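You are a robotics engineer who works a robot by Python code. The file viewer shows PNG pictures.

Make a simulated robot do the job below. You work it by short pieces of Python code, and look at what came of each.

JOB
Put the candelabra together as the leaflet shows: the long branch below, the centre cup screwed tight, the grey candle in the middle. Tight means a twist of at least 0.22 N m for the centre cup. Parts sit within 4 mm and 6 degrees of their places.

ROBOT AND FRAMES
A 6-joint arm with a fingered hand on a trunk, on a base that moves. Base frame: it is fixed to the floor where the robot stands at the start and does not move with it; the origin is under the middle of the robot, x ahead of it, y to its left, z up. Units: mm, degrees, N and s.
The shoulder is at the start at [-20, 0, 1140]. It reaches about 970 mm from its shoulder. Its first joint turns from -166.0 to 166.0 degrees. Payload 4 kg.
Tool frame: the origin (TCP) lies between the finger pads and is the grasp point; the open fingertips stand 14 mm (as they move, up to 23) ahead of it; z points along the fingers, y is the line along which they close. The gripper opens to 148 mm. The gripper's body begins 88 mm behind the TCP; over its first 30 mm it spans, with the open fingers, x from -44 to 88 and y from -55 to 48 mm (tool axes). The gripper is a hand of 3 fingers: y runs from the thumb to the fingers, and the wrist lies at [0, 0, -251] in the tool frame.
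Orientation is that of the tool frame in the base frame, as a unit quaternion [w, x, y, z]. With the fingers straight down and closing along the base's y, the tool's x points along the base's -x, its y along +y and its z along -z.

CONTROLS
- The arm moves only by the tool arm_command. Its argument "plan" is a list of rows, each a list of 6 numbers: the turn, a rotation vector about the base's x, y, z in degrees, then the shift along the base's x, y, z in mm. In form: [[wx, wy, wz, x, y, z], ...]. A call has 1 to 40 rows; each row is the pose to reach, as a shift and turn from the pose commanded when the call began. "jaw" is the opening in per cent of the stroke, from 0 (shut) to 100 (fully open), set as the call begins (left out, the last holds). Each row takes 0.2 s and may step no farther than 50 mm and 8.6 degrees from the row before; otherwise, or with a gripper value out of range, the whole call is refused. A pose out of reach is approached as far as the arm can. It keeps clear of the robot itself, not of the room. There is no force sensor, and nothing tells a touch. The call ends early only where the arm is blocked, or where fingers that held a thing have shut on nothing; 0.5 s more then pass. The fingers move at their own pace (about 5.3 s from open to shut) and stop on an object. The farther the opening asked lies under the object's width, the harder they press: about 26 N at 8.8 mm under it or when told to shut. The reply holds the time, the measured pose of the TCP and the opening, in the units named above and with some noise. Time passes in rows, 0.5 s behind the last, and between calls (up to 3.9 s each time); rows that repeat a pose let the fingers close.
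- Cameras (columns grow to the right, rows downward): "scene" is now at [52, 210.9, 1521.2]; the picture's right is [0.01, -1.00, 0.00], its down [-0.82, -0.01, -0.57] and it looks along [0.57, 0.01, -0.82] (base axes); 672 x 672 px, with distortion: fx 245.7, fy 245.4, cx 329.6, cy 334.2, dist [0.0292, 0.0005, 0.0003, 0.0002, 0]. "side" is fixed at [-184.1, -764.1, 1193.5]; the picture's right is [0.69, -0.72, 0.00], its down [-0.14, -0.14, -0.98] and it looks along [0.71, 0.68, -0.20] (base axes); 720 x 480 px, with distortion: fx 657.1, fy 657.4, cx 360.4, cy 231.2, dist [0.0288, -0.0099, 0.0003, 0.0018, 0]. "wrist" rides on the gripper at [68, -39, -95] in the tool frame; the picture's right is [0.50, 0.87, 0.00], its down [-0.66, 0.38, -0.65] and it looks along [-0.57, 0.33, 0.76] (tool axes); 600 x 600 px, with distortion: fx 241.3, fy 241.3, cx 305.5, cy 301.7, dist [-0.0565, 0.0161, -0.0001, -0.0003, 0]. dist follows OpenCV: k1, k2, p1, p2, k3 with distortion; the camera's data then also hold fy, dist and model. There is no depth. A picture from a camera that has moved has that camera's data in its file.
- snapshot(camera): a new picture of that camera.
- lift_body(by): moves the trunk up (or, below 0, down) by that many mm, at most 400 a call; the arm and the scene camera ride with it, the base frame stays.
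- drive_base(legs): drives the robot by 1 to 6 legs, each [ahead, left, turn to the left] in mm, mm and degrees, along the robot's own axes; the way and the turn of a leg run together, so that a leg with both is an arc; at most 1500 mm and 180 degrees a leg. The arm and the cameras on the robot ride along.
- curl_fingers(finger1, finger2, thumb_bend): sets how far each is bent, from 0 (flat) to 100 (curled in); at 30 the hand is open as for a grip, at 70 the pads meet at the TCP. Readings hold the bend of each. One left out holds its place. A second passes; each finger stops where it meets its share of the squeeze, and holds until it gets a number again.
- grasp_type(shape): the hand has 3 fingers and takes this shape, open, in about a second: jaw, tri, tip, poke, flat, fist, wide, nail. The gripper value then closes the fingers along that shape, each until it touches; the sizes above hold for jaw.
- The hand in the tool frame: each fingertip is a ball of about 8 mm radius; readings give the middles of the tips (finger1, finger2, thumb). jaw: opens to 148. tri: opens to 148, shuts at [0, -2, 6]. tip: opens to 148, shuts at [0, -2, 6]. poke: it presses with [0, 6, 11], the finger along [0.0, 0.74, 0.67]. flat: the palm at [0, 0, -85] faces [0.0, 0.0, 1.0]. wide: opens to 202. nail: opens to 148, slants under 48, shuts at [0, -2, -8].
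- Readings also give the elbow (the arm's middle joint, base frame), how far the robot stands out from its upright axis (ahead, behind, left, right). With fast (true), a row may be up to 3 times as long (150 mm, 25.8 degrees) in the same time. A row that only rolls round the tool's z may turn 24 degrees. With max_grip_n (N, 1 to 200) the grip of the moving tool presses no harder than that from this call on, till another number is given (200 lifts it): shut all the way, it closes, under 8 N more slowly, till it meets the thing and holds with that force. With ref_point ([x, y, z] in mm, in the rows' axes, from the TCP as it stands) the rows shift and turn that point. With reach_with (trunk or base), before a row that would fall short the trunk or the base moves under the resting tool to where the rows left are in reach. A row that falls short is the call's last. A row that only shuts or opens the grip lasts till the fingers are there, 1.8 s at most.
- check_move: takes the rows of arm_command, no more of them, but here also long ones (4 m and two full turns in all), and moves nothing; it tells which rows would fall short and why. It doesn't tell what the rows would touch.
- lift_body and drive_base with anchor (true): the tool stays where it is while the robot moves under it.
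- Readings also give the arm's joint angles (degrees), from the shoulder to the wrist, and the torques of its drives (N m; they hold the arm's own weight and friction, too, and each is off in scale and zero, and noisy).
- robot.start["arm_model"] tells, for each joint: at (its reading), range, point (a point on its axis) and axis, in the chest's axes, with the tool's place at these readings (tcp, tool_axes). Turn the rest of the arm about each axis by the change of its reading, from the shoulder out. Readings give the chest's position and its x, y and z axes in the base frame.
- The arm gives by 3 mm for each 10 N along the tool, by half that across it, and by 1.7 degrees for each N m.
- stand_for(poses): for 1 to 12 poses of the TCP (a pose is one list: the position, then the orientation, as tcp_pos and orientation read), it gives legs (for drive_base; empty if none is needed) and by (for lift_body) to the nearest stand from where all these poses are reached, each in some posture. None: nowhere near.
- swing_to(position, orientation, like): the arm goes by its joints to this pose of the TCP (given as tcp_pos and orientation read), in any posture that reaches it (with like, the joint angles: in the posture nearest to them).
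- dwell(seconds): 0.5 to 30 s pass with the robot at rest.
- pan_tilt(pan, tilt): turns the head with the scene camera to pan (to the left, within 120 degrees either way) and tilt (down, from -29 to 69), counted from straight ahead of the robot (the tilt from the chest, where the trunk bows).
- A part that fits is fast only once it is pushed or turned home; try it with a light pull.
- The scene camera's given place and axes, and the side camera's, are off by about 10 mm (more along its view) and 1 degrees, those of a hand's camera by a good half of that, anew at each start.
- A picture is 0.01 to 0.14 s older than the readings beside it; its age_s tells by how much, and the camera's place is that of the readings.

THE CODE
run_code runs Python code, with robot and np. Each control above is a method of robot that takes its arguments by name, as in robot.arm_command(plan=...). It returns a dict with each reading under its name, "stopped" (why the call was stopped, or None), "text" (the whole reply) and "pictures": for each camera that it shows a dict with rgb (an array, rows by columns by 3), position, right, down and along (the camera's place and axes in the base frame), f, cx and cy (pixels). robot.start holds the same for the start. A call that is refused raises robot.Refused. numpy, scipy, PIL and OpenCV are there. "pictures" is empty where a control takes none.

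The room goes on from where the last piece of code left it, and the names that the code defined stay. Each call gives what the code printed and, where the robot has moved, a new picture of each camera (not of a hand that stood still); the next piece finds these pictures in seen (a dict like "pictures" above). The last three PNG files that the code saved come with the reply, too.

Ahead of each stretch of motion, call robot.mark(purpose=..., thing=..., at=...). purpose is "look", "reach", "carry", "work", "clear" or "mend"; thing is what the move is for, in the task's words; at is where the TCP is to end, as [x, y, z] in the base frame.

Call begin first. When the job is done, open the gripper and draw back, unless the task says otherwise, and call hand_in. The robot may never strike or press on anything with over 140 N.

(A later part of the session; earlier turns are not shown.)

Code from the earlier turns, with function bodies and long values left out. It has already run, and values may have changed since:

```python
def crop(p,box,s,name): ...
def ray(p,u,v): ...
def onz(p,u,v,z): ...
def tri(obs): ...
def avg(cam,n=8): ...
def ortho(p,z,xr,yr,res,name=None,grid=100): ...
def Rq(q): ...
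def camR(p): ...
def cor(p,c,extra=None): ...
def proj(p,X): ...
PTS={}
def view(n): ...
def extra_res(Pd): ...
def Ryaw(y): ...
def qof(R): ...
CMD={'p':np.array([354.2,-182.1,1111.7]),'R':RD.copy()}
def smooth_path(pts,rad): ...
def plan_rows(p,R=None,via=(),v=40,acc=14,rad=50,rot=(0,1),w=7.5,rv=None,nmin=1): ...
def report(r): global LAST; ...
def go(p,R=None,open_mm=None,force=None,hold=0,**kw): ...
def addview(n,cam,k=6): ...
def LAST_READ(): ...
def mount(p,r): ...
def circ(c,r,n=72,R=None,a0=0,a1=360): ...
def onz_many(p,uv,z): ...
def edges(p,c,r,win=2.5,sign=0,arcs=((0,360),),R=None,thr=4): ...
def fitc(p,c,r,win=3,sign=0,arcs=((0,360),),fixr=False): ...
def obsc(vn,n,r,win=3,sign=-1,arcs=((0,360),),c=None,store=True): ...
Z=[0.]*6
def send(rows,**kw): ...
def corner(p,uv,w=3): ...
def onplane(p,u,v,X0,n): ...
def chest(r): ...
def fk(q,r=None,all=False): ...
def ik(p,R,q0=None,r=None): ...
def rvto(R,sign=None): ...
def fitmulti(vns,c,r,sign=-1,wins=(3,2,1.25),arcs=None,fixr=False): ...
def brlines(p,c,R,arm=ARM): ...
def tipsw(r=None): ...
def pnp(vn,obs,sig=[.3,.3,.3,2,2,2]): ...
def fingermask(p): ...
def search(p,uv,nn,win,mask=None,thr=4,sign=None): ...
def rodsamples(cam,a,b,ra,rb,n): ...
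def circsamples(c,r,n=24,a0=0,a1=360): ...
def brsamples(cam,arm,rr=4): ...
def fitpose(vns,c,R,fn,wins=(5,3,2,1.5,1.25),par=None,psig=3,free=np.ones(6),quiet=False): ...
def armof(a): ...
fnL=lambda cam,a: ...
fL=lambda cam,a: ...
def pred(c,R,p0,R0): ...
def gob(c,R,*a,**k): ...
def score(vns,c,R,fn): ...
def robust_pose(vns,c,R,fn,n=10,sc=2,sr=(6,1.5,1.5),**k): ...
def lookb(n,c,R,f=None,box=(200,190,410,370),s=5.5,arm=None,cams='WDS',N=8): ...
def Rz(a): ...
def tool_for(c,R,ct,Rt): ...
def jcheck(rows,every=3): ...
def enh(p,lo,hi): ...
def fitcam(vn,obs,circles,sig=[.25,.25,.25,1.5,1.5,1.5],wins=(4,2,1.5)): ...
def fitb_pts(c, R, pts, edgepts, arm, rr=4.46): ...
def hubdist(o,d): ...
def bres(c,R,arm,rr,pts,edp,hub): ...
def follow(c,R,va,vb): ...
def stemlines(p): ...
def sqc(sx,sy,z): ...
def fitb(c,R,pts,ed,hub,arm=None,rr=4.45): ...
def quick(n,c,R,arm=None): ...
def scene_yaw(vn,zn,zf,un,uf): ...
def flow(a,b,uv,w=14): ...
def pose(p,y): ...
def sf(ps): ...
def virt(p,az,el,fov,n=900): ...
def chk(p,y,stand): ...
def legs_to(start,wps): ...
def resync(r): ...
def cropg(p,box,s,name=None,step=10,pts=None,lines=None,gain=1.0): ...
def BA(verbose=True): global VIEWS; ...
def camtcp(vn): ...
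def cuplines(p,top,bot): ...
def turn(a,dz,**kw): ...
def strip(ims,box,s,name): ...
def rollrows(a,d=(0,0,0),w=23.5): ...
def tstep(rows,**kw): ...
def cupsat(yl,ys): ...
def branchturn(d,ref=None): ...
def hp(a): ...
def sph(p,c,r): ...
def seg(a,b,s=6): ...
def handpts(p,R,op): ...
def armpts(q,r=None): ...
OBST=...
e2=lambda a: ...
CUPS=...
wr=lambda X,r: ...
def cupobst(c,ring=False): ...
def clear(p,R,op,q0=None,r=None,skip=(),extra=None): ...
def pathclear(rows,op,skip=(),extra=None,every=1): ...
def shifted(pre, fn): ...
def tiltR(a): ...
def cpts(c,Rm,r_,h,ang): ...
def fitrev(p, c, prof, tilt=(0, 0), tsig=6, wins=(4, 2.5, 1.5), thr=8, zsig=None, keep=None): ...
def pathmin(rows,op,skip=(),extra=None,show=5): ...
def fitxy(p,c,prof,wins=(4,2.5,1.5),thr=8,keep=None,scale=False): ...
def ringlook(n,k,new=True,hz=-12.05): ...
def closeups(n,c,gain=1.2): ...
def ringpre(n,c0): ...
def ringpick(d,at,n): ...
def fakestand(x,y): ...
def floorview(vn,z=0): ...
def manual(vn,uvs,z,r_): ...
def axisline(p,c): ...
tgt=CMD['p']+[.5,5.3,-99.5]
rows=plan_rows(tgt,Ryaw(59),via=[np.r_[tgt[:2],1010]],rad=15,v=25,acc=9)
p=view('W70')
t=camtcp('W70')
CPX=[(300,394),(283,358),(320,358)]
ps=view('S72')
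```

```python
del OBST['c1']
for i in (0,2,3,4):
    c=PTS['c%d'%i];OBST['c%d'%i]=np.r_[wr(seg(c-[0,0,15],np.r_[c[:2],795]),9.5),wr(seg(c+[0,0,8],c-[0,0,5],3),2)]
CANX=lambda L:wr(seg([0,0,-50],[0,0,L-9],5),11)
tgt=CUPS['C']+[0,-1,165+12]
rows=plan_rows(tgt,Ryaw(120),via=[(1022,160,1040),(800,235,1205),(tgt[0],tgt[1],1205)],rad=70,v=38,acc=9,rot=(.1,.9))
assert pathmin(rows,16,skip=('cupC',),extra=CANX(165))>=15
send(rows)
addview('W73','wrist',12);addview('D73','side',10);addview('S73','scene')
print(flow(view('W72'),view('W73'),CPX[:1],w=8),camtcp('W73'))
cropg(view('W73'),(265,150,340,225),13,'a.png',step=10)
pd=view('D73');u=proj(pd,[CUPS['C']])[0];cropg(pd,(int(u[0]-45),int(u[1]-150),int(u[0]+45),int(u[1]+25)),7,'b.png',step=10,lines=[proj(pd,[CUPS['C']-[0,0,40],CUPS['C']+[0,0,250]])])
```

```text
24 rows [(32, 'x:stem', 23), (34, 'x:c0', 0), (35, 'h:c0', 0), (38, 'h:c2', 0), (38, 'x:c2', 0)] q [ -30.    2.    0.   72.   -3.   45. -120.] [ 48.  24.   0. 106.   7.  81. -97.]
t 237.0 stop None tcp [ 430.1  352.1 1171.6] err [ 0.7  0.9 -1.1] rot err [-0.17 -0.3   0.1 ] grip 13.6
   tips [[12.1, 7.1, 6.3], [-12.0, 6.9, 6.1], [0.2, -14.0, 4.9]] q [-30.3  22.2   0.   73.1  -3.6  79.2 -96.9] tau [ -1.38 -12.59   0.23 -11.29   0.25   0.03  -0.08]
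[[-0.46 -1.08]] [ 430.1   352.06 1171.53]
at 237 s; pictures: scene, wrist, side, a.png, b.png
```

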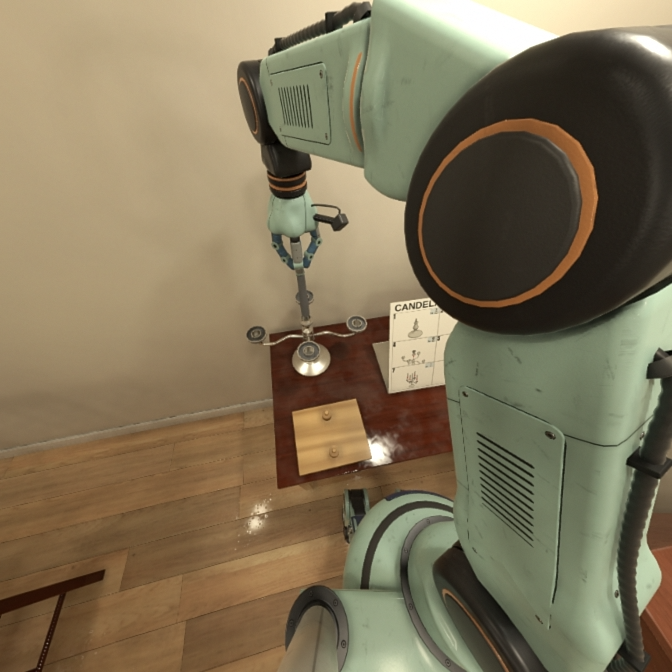

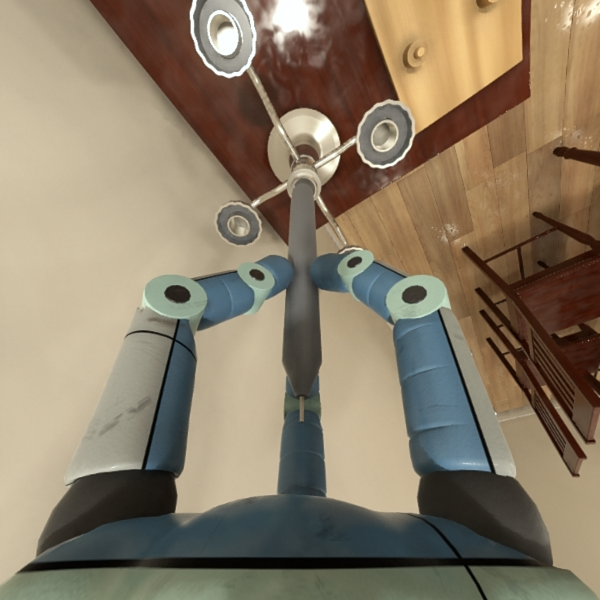

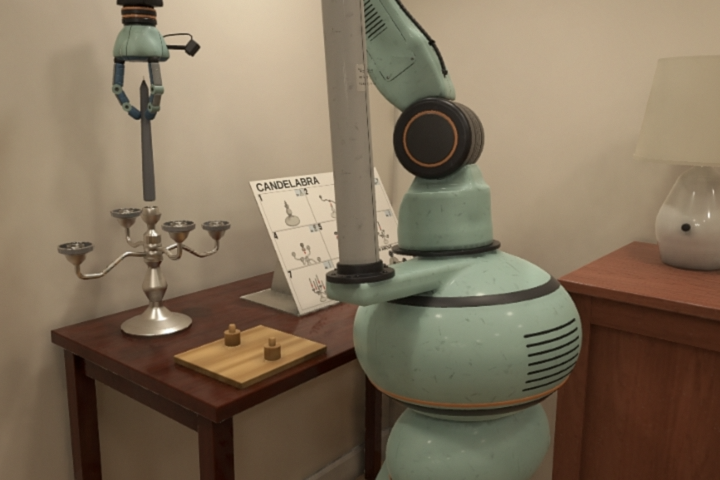

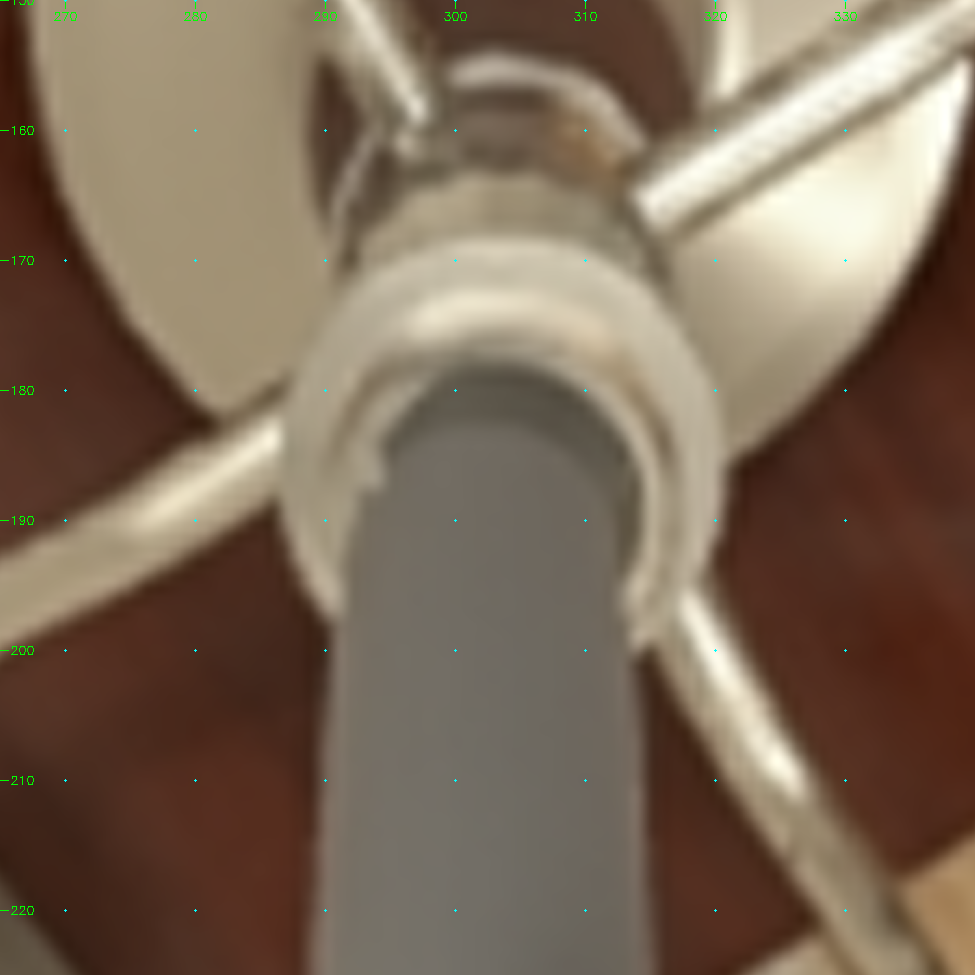

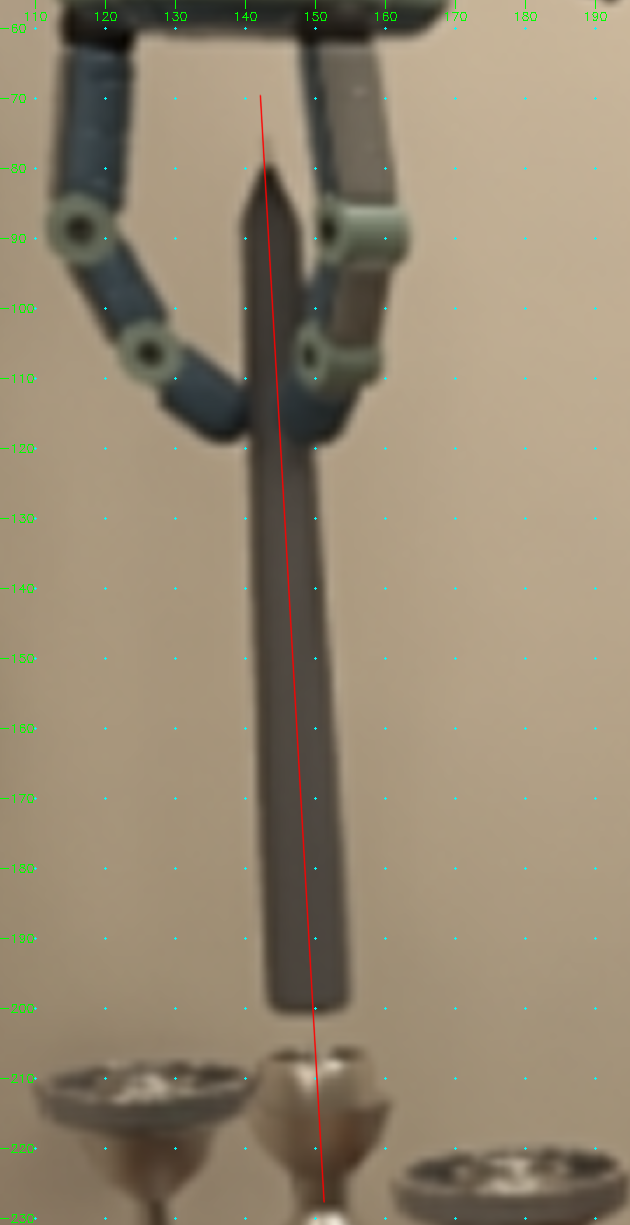

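```python
def lean(d,L):return np.degrees([d[1]/L,-d[0]/L,0])
w=lean([.4,-2.4],165)
send([[*(w*s),0,0,z] for s,z in ((.5,-3),(1,-7),(1,-9.5))])
def candlook(n,k,H=150):
    addview('W%d'%n,'wrist',12);addview('D%d'%n,'side',12);print('tcp',camtcp('W%d'%n))
    p=view('W%d'%n);u=proj(p,[CUPS[k]])[0];cropg(p,(265,int(u[1])-37,340,int(u[1])+38),13,'a.png',step=10)
    pd=view('D%d'%n);u=proj(pd,[CUPS[k]])[0];cropg(pd,(int(u[0]-28),int(u[1]-35),int(u[0]+28),int(u[1]+22)),16,'b.png',step=10,lines=[proj(pd,[CUPS[k]-[0,0,40],CUPS[k]+[0,0,250]])])
candlook(74,'C')
```

```text
t 237.8 stop None tcp [ 429.7  352.9 1162.4] err [ 0.3  1.7 -0.8] rot err [ 0.05 -0.07  0.1 ] grip 13.6
   tips [[12.1, 7.1, 6.3], [-12.0, 6.9, 6.1], [0.2, -14.0, 4.9]] q [-30.2  22.7   0.   73.7  -3.3  78.5 -97.1] tau [ -1.61 -12.14   0.1  -11.17   0.07   0.04   0.07]
tcp [ 430.16  350.05 1164.03]
at 238 s; pictures: scene, wrist, side, a.png, b.png
```

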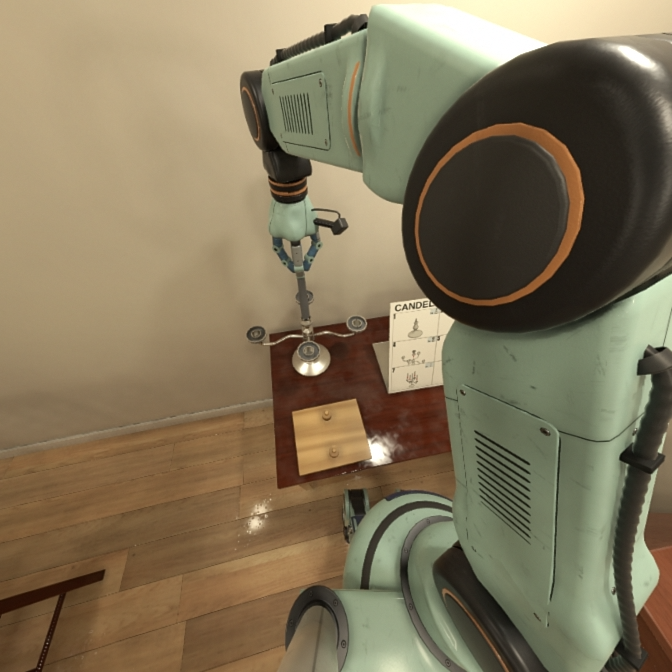

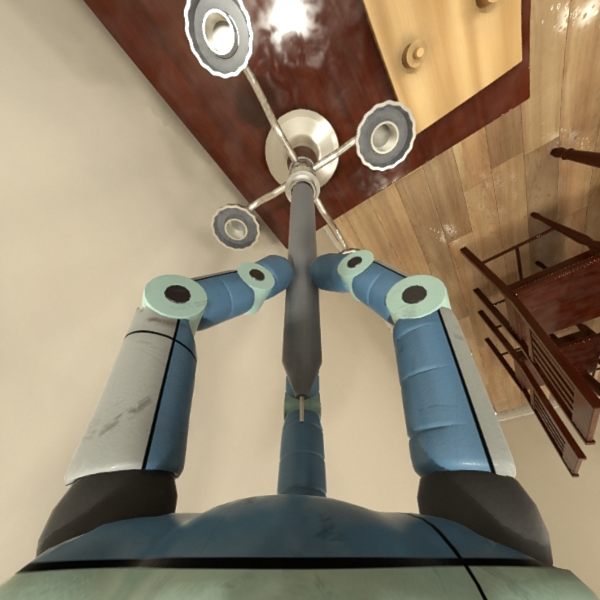

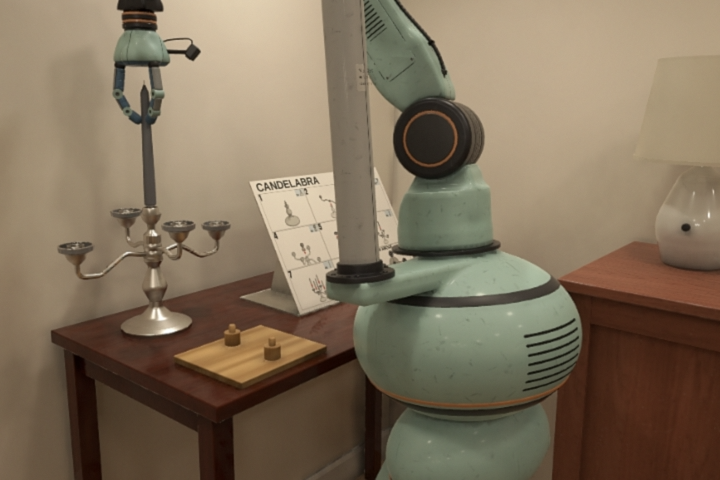

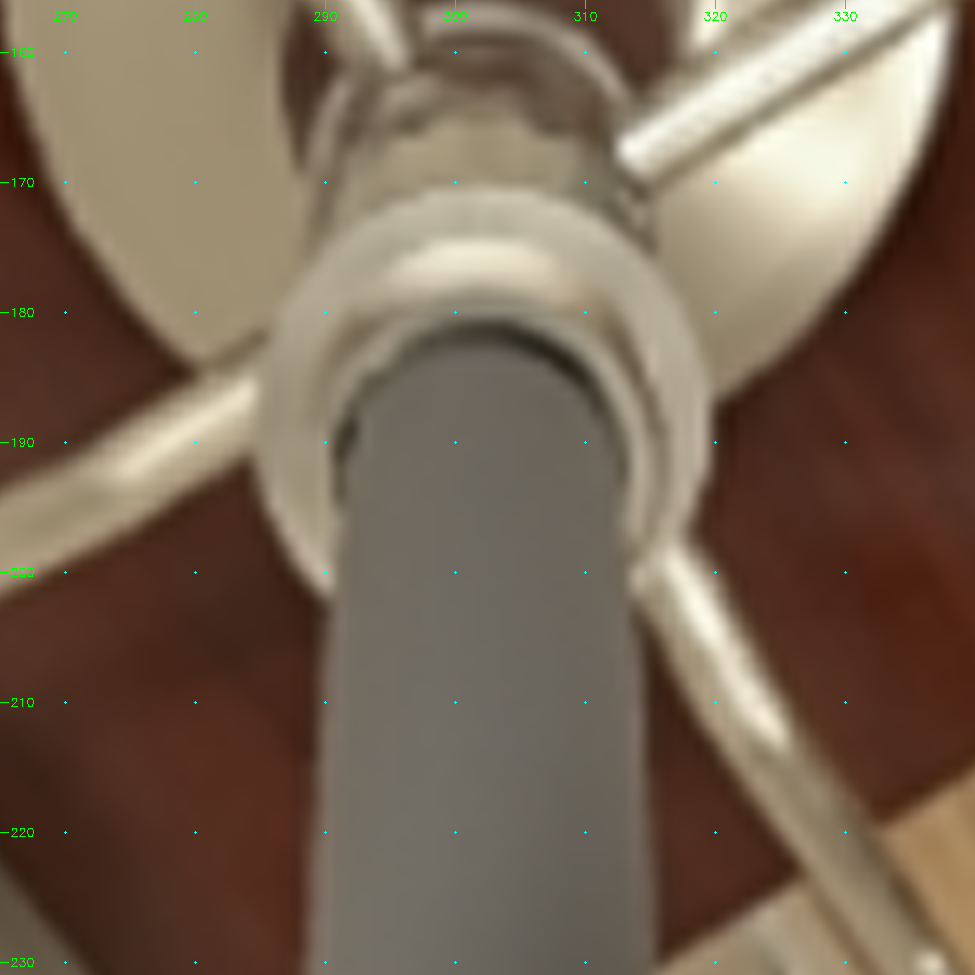

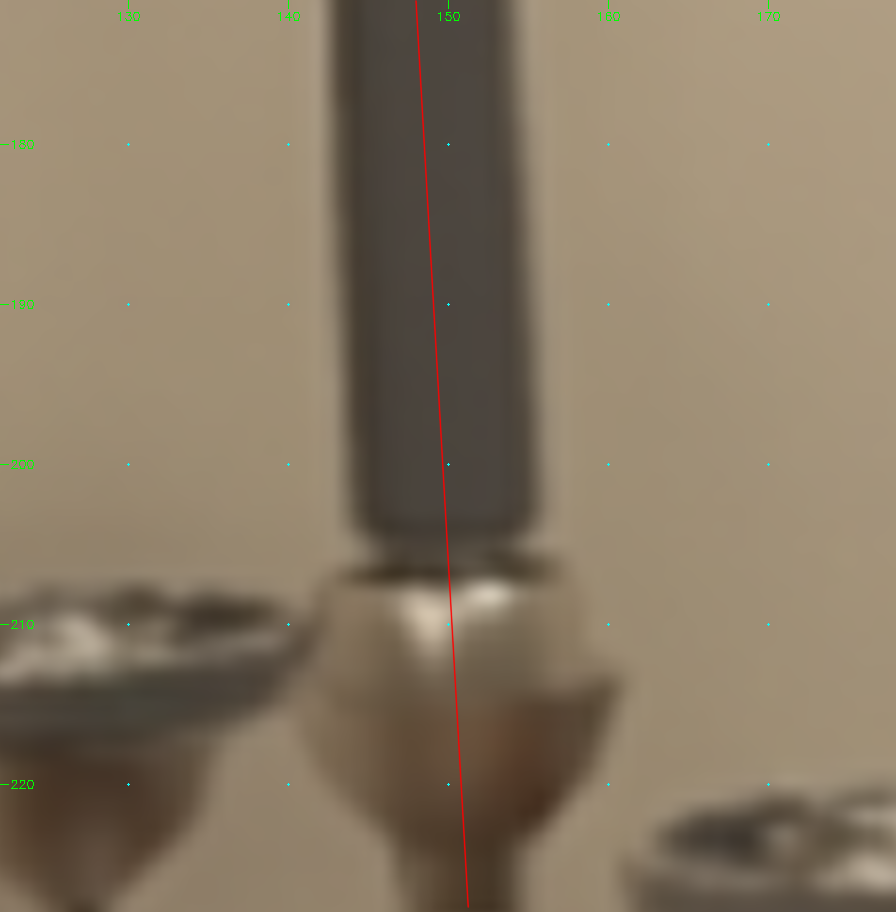

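```python
def candstep(n,dzs,d=(0,0),tipuv=(301,398)):
    send([[0,0,0,d[0],d[1],z] for z in dzs])
    addview('W%d'%n,'wrist',8);addview('D%d'%n,'side',8)
    a,b=view('D%d'%(n-1)),view('D%d'%n);t=camtcp('W%d'%(n-1));u=proj(a,[t+[0,0,48],t+[0,0,90]])
    print('tcp',camtcp('W%d'%n),'in hand',flow(view('W%d'%(n-1)),view('W%d'%n),[tipuv],w=8).round(2),'side tip/palm',flow(a,b,u,w=8).round(2).tolist(),'cups',np.round(flow(a,b,[(75,255),(216,232),(150,230)],w=7).astype(float),2).tolist())
    c=proj(b,[t])[0];strip([a,b],(max(0,int(c[0]-45)),max(0,int(c[1]-55)),int(c[0]+55),int(c[1]+115)),6,'b.png')
    strip([view('W%d'%(n-1)),view('W%d'%n)],(255,155,350,430),4,'a.png')
candstep(75,(-3,-7,-12,-16),(.3,-.1))
```

```text
t 238.9 stop None tcp [ 429.6  351.6 1148.3] err [-0.1  0.5  1.1] rot err [ 0.05 -0.07  0.1 ] grip 13.6
   tips [[12.1, 7.1, 6.3], [-12.7, 7.1, 5.5], [0.2, -14.0, 4.9]] q [-30.1  22.9   0.   75.9  -3.3  76.1 -97. ] tau [ -1.89 -12.23  -0.04 -10.79   0.04   0.03   0.05]
tcp [ 429.86  350.55 1148.23] in hand [[ 0.66 -0.16]] side tip/palm [[0.6899999976158142, 8.779999732971191], [0.6899999976158142, 9.039999961853027]] cups [[0.01, 0.0], [-0.0, 0.0], [0.0, 0.0]]
at 239 s; pictures: scene, wrist, side, b.png, a.png
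```

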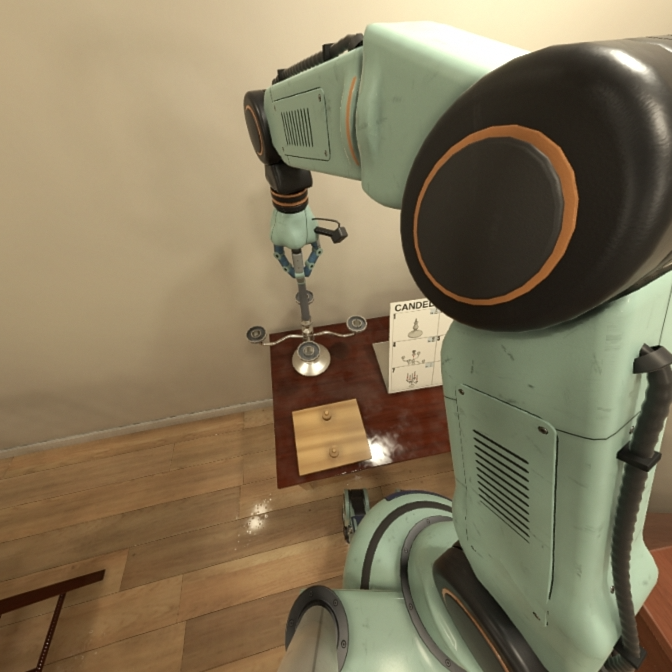

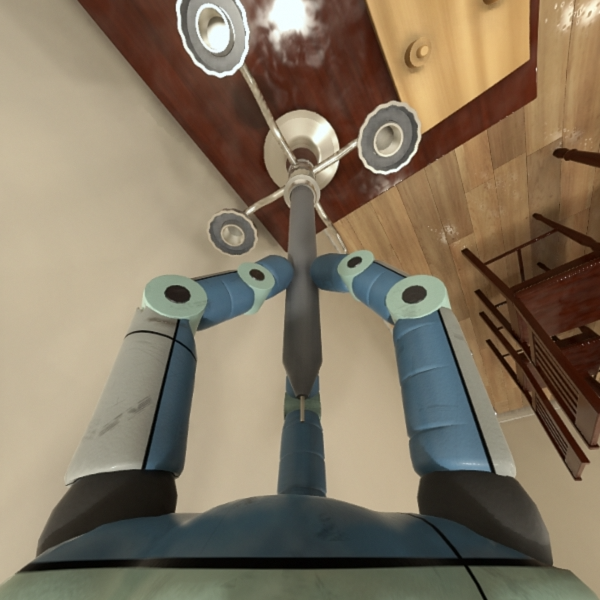

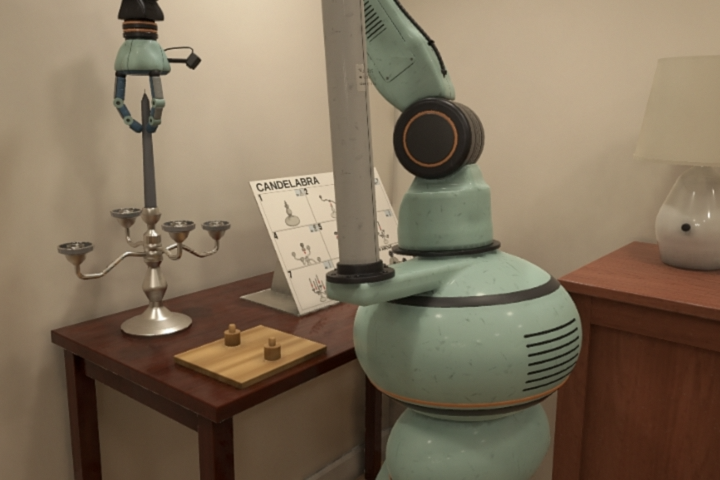

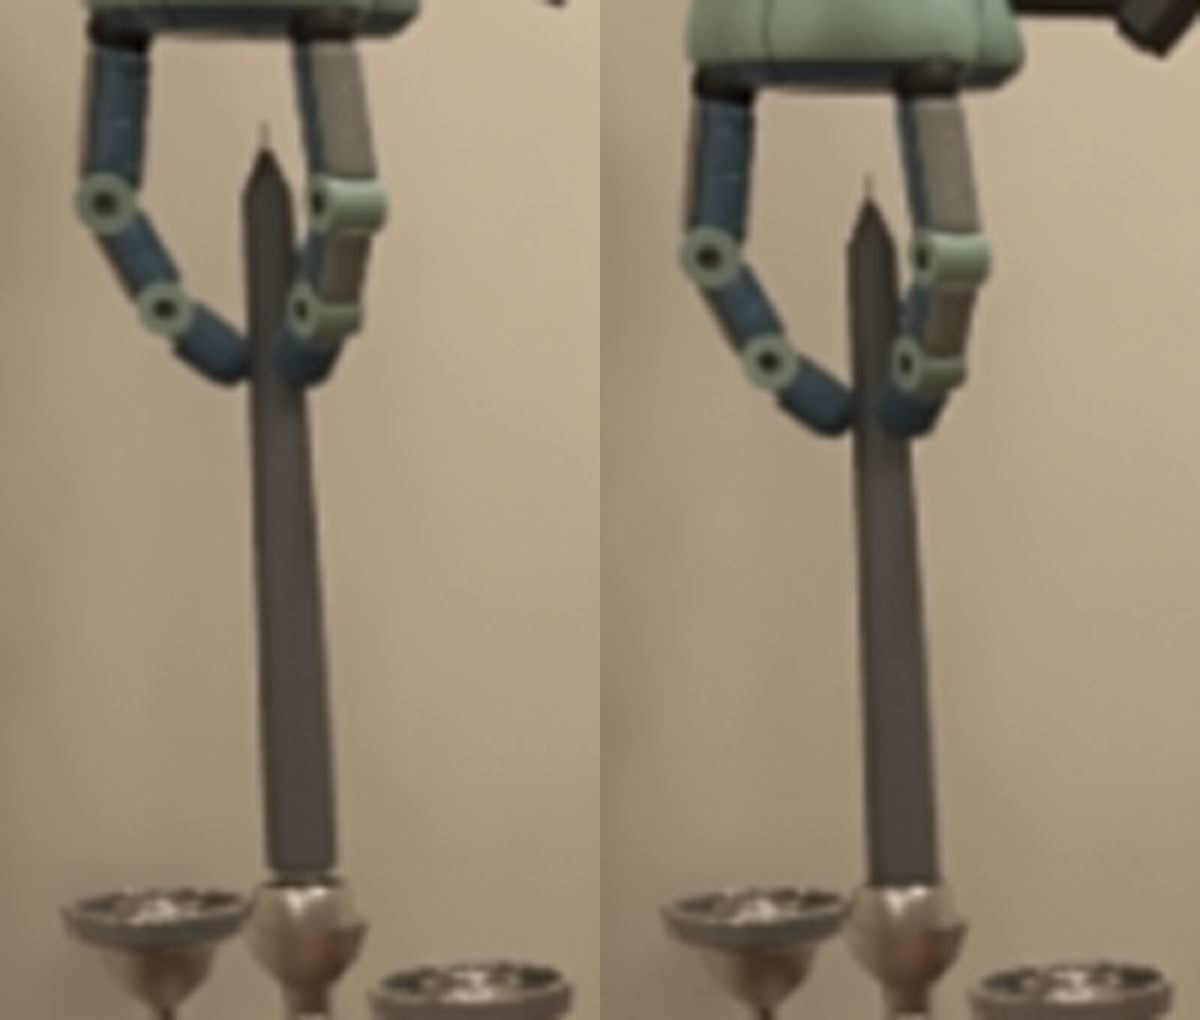

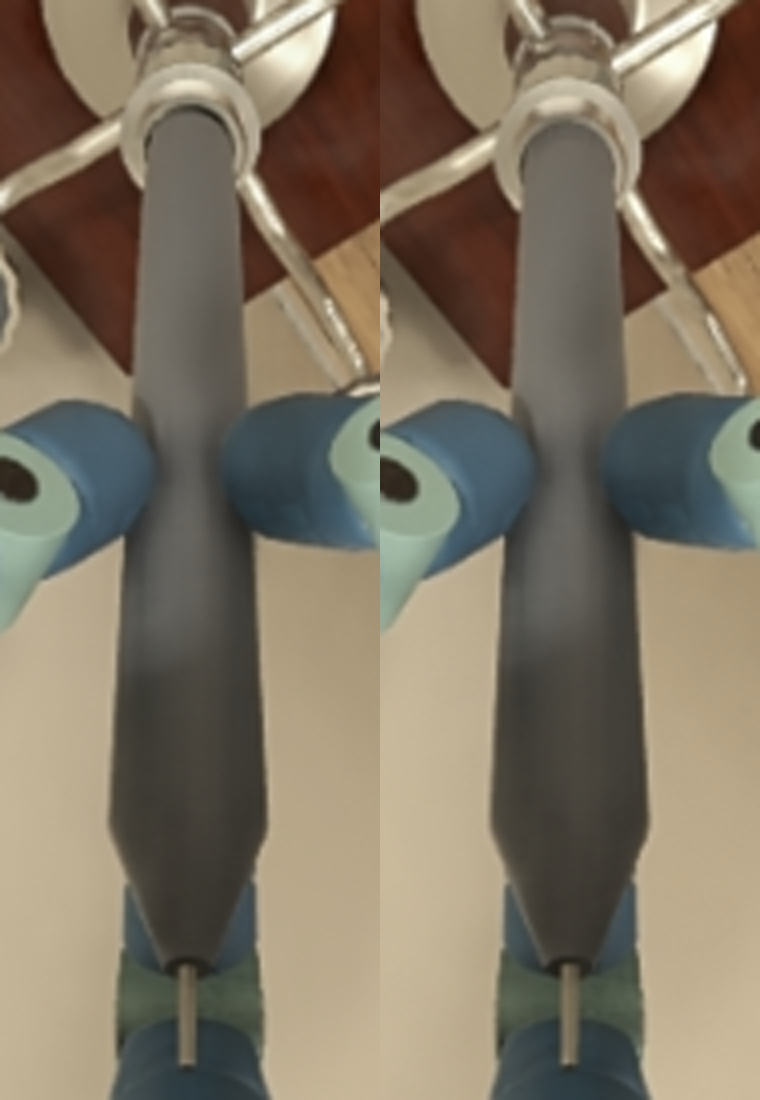

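```python
robot.mark(purpose='work',thing='grey candle',at=(CMD['p']+[0,0,-12]).tolist())
candstep(76,(-3,-7,-10,-12))
```

```text
t 239.9 stop None tcp [ 429.5  351.3 1138.5] err [-0.2  0.2  3.3] rot err [0.11 0.03 0.1 ] grip 13.7
   tips [[12.1, 7.1, 6.3], [-12.7, 7.1, 5.5], [0.2, -14.0, 4.9]] q [-30.1  23.2   0.   77.3  -3.3  74.4 -96.9] tau [ -1.35 -11.18   0.23  -9.23   0.08   0.11   0.05]
tcp [ 430.49  350.54 1136.48] in hand [[-0.33  0.67]] side tip/palm [[0.23999999463558197, 6.050000190734863], [0.27000001072883606, 6.110000133514404]] cups [[0.0, 0.04], [0.01, 0.01], [0.06, 0.06]]
at 240 s; pictures: scene, wrist, side, b.png, a.png
```

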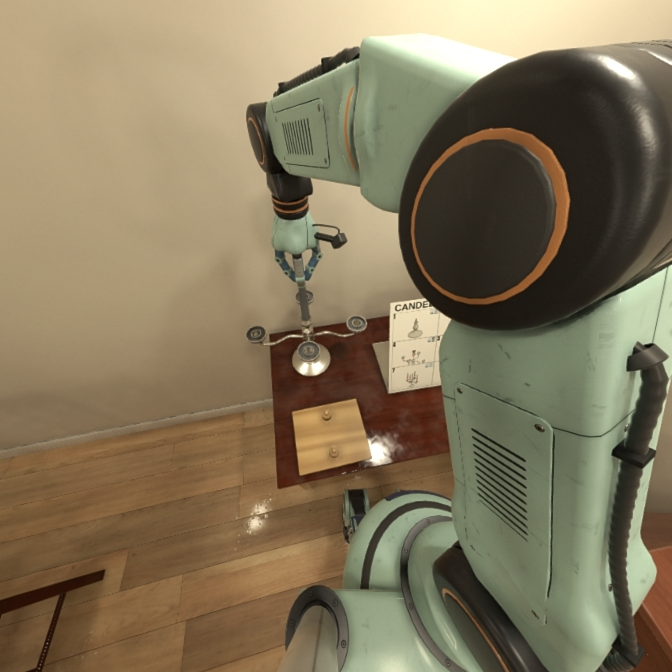

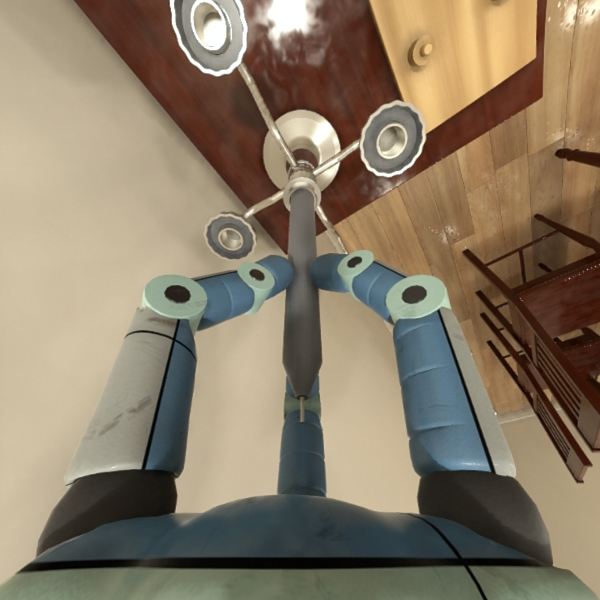

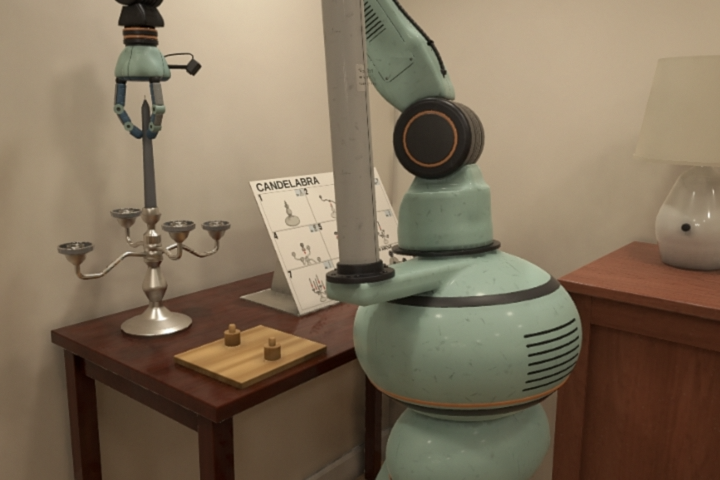

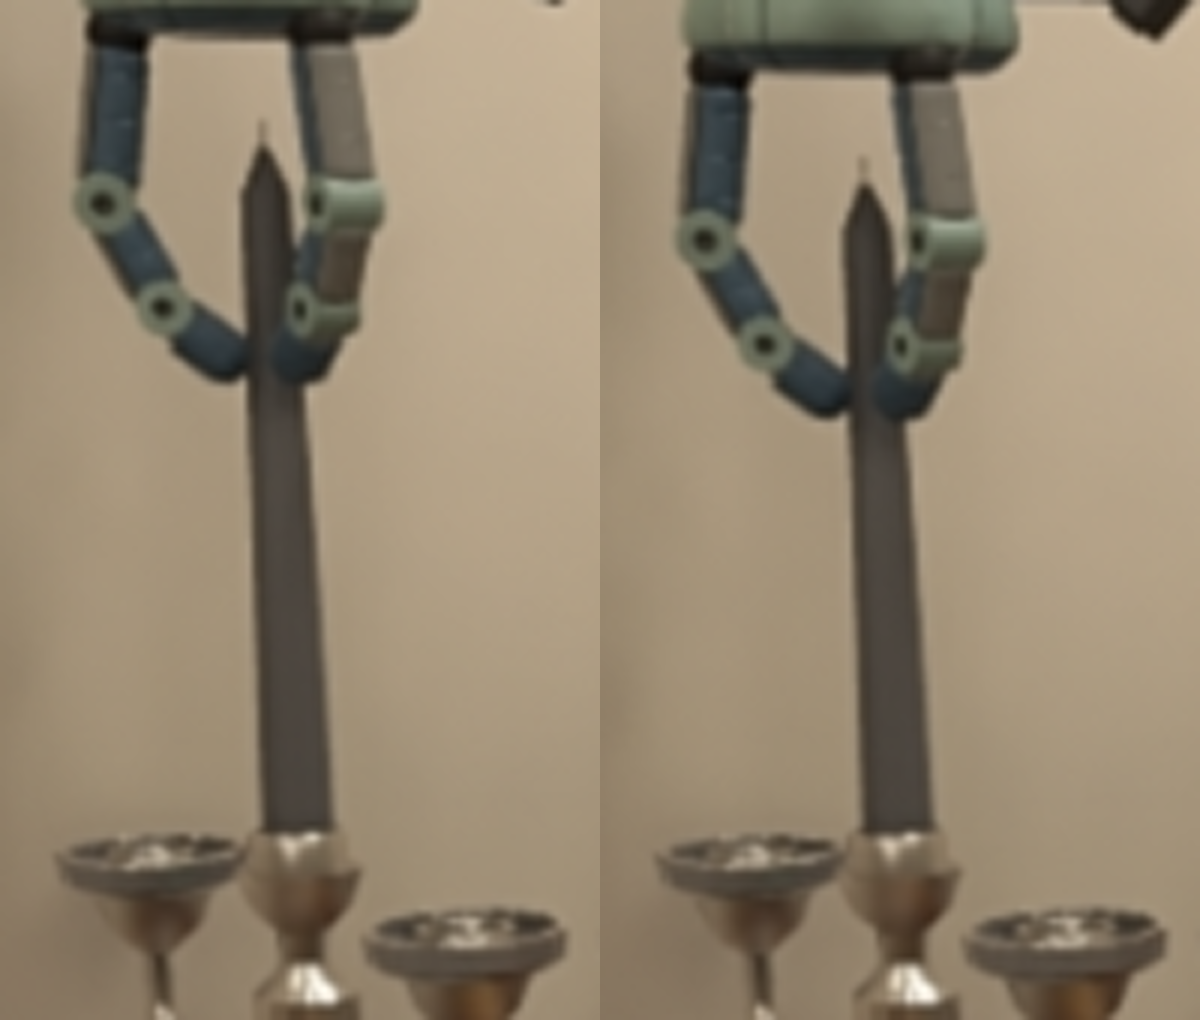

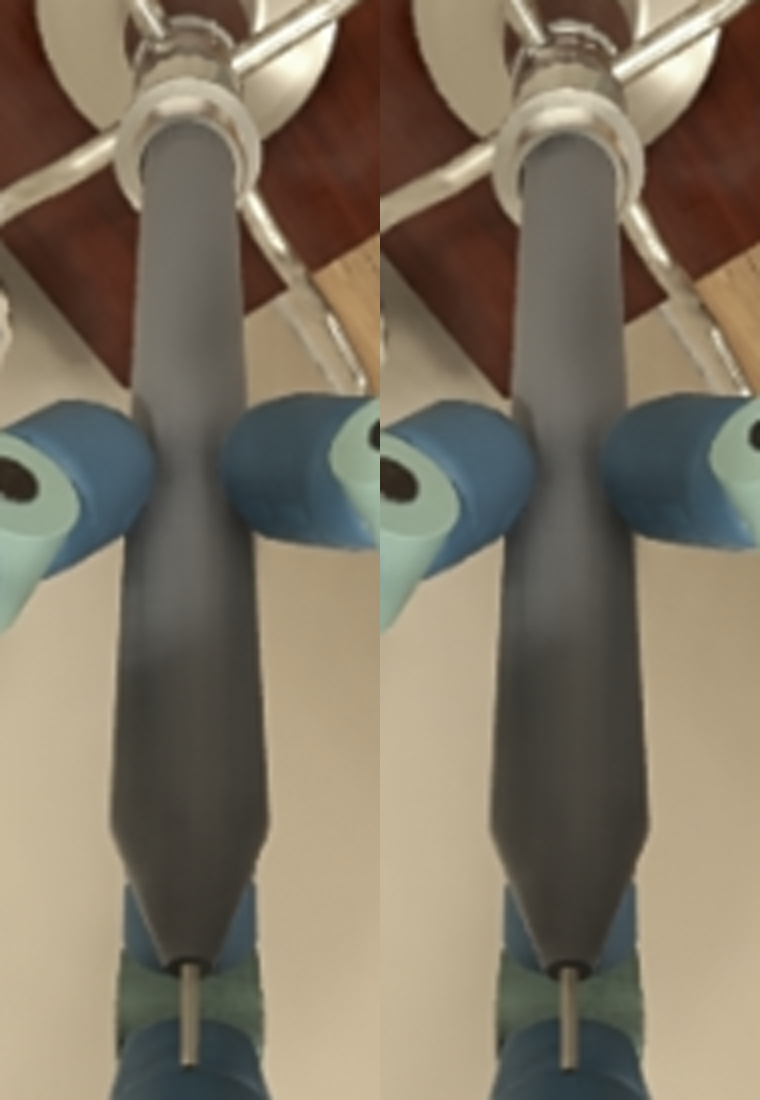

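```python
candstep(77,(-1.5,-3))
```

```text
t 240.5 stop None tcp [ 429.4  351.2 1136.1] err [-0.3  0.1  3.9] rot err [0.42 0.11 0.15] grip 14.0
   tips [[11.8, 7.2, 4.8], [-12.9, 5.8, 4.8], [0.2, -14.0, 4.9]] q [-30.   23.2   0.   77.3  -3.3  74.2 -97. ] tau [-0.31 -8.28  0.08 -6.17  0.01  0.12 -0.1 ]
tcp [ 430.61  351.6  1136.39] in hand [[-1.13  1.74]] side tip/palm [[-0.07999999821186066, 0.05000000074505806], [0.14000000059604645, 0.4300000071525574]] cups [[-0.0, -0.01], [-0.01, 0.0], [0.0, -0.0]]
at 241 s; pictures: scene, wrist, side, b.png, a.png
```

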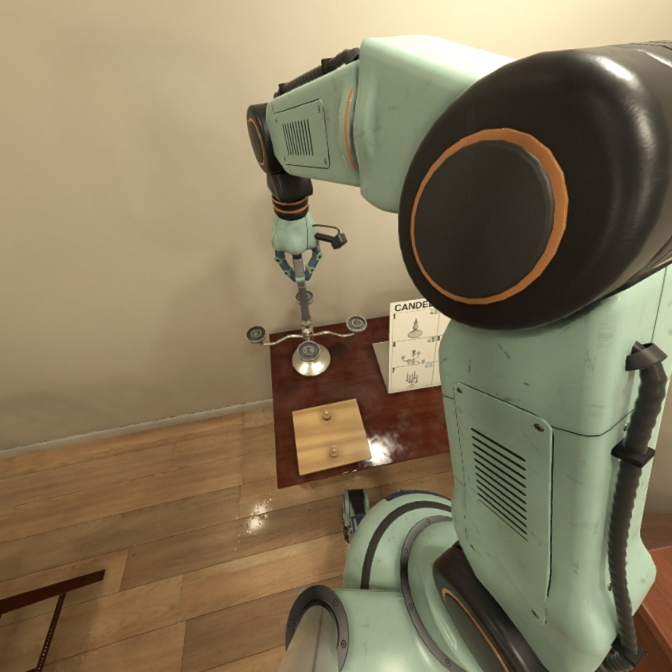

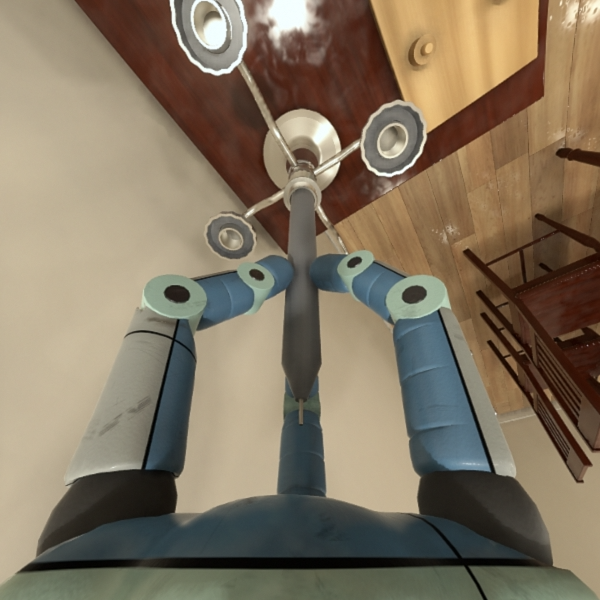

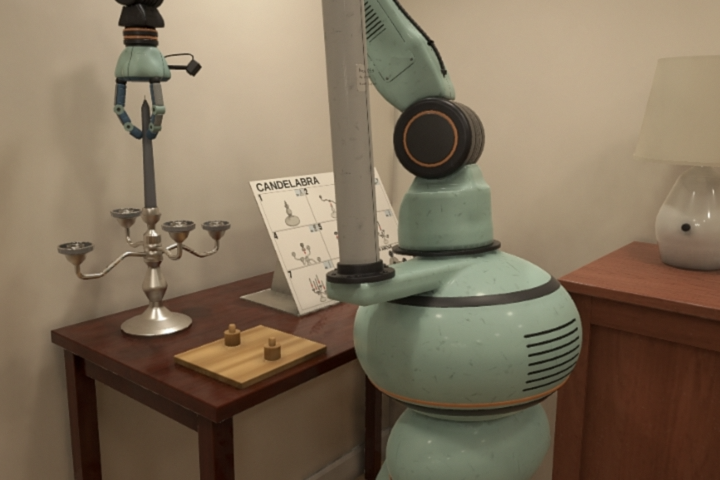

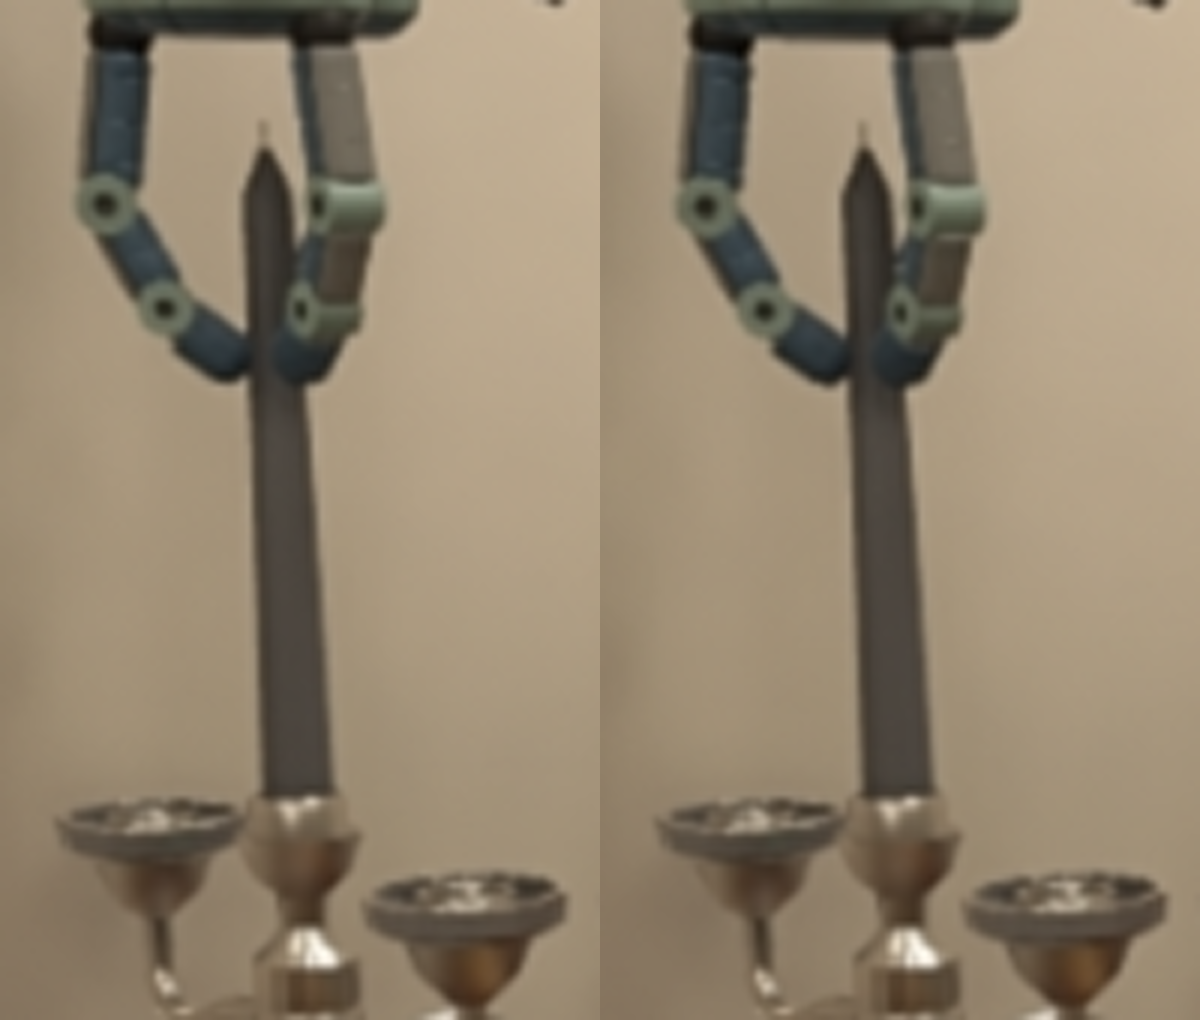

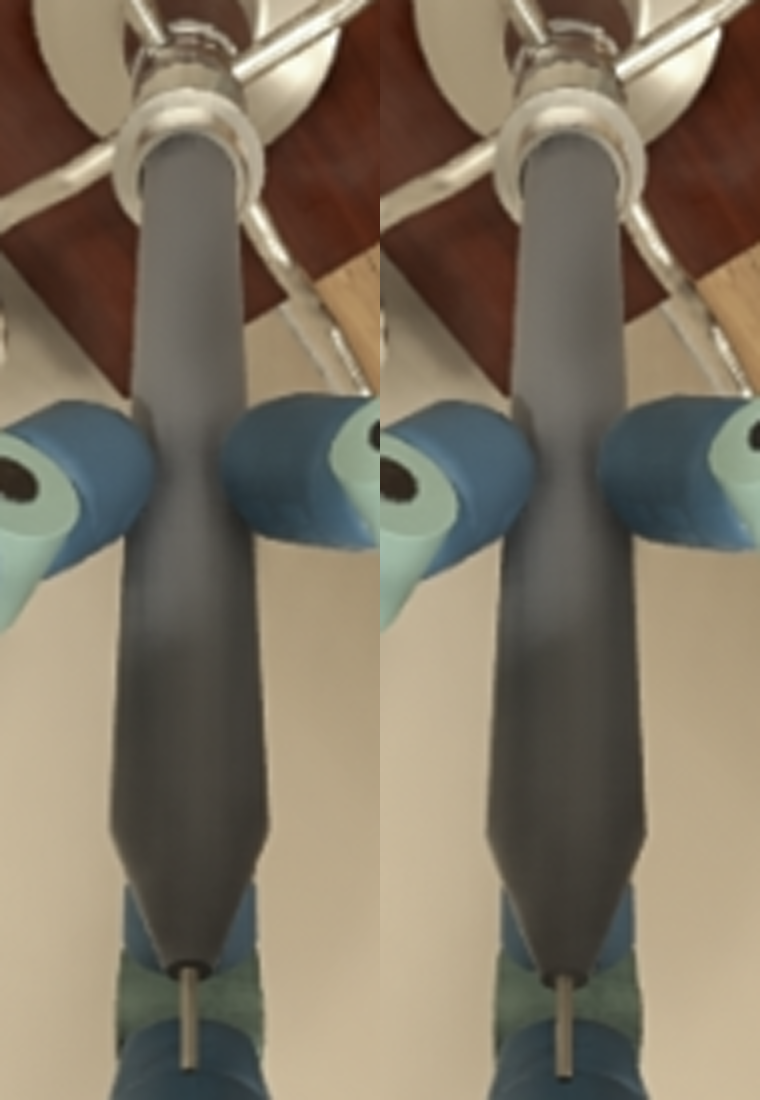

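```python
def candobst(c,L):
    top=c+[0,0,L-23];return np.r_[wr(seg(c,top-[0,0,15]),10),wr(seg(top+[0,0,8],top-[0,0,5],3),3)]
OBST['cC']=candobst(CUPS['C'],220)
robot.mark(purpose='clear',thing='grey candle',at=(CMD['p']+[2,-1,92]).tolist())
rv=rvto(Ryaw(120))
send([[0,0,0,0,0,z] for z in (2,3.8,4.2)]+[[*(rv*s),0,0,z] for s,z in ((0,8),(.2,22),(.5,45),(.8,70))]+[[*rv,2,-1,92]],jaw=44/1.48)
addview('W78','wrist');addview('D78','side',10)
robot.mark(purpose='reach',thing='white candle',at=[968,110,891])
tgt=np.array([966.8,108.8,975.])
rows=plan_rows(tgt,Ryaw(59),via=[(470,335,1245),(760,215,1170),(tgt[0],tgt[1],1030)],rad=60,v=42,acc=12,rot=(.1,.9))
assert pathmin(rows,44,skip=('c0',))>=12
send(rows)
addview('W79','wrist',12);addview('D79','side',10)
def candpre(n,c):
    p=view('W%d'%n);t=camtcp('W%d'%n);print('tcp',t,'cmd',CMD['p'])
    b,L=fitxy(p,np.r_[c[:2],795.4],[(11.5,0,.3,1)],keep=lambda uv:uv[:,1]<proj(p,[np.r_[c[:2],795.4]])[0,1]+1,wins=(3,2,1.5),thr=4)
    cropg(p,(265,160,340,300),8,'a.png',step=10,lines=L+[proj(p,[b,np.r_[b[:2],947]])]);print('base-tcp',b-t);return b-t
d=candpre(79,[967.7,109.6])
pd=view('D79');cropg(pd,(50,80,240,275),5,'b.png',step=20,lines=[proj(pd,[CUPS['C']+[0,0,205],CUPS['C']+[0,0,250]])])
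```

```text
t 242.6 stop None tcp [ 430.   350.1 1224.8] err [-1.7  0.   0.6] rot err [-0.06 -0.1   0.1 ] grip 44.4
   tips [[26.2, 15.5, 5.2], [-26.0, 15.2, 6.2], [-0.3, -29.7, 5.8]] q [-30.6  21.6   0.   65.3  -3.5  87.4 -97.2] tau [ -1.64 -11.34  -0.03 -11.02   0.03   0.12   0.03]
20 rows [(16, 'h:cC', 1), (74, 'h:c2', 19), (117, 'h:wall', 0), (118, 'a:wall', 0), (125, 'h:c3', 19)] q [ -30.   -2.    0.   66.   -3.   40. -116.] [ 44.  21.   0. 116.   7.  87. -98.]
t 246.9 stop None tcp [967.5 109.7 975.1] err [0.7 0.9 0.1] rot err [ 0.06 -0.1   0.23] grip 44.7
   tips [[26.2, 15.5, 5.2], [-26.0, 15.2, 6.2], [-0.3, -29.7, 5.8]] q [  44.4   19.     0.   116.1    7.4   40.2 -116.7] tau [ 1.14 -9.73  0.   -7.78 -0.01  0.    0.04]
tcp [967.38 108.94 975.48] cmd [966.8 108.8 975. ]
  xy [967.28 110.06   0.  ] [60] 0.66
base-tcp [  -0.1     1.12 -180.08]
at 247 s; pictures: scene, wrist, side, a.png, b.png
```

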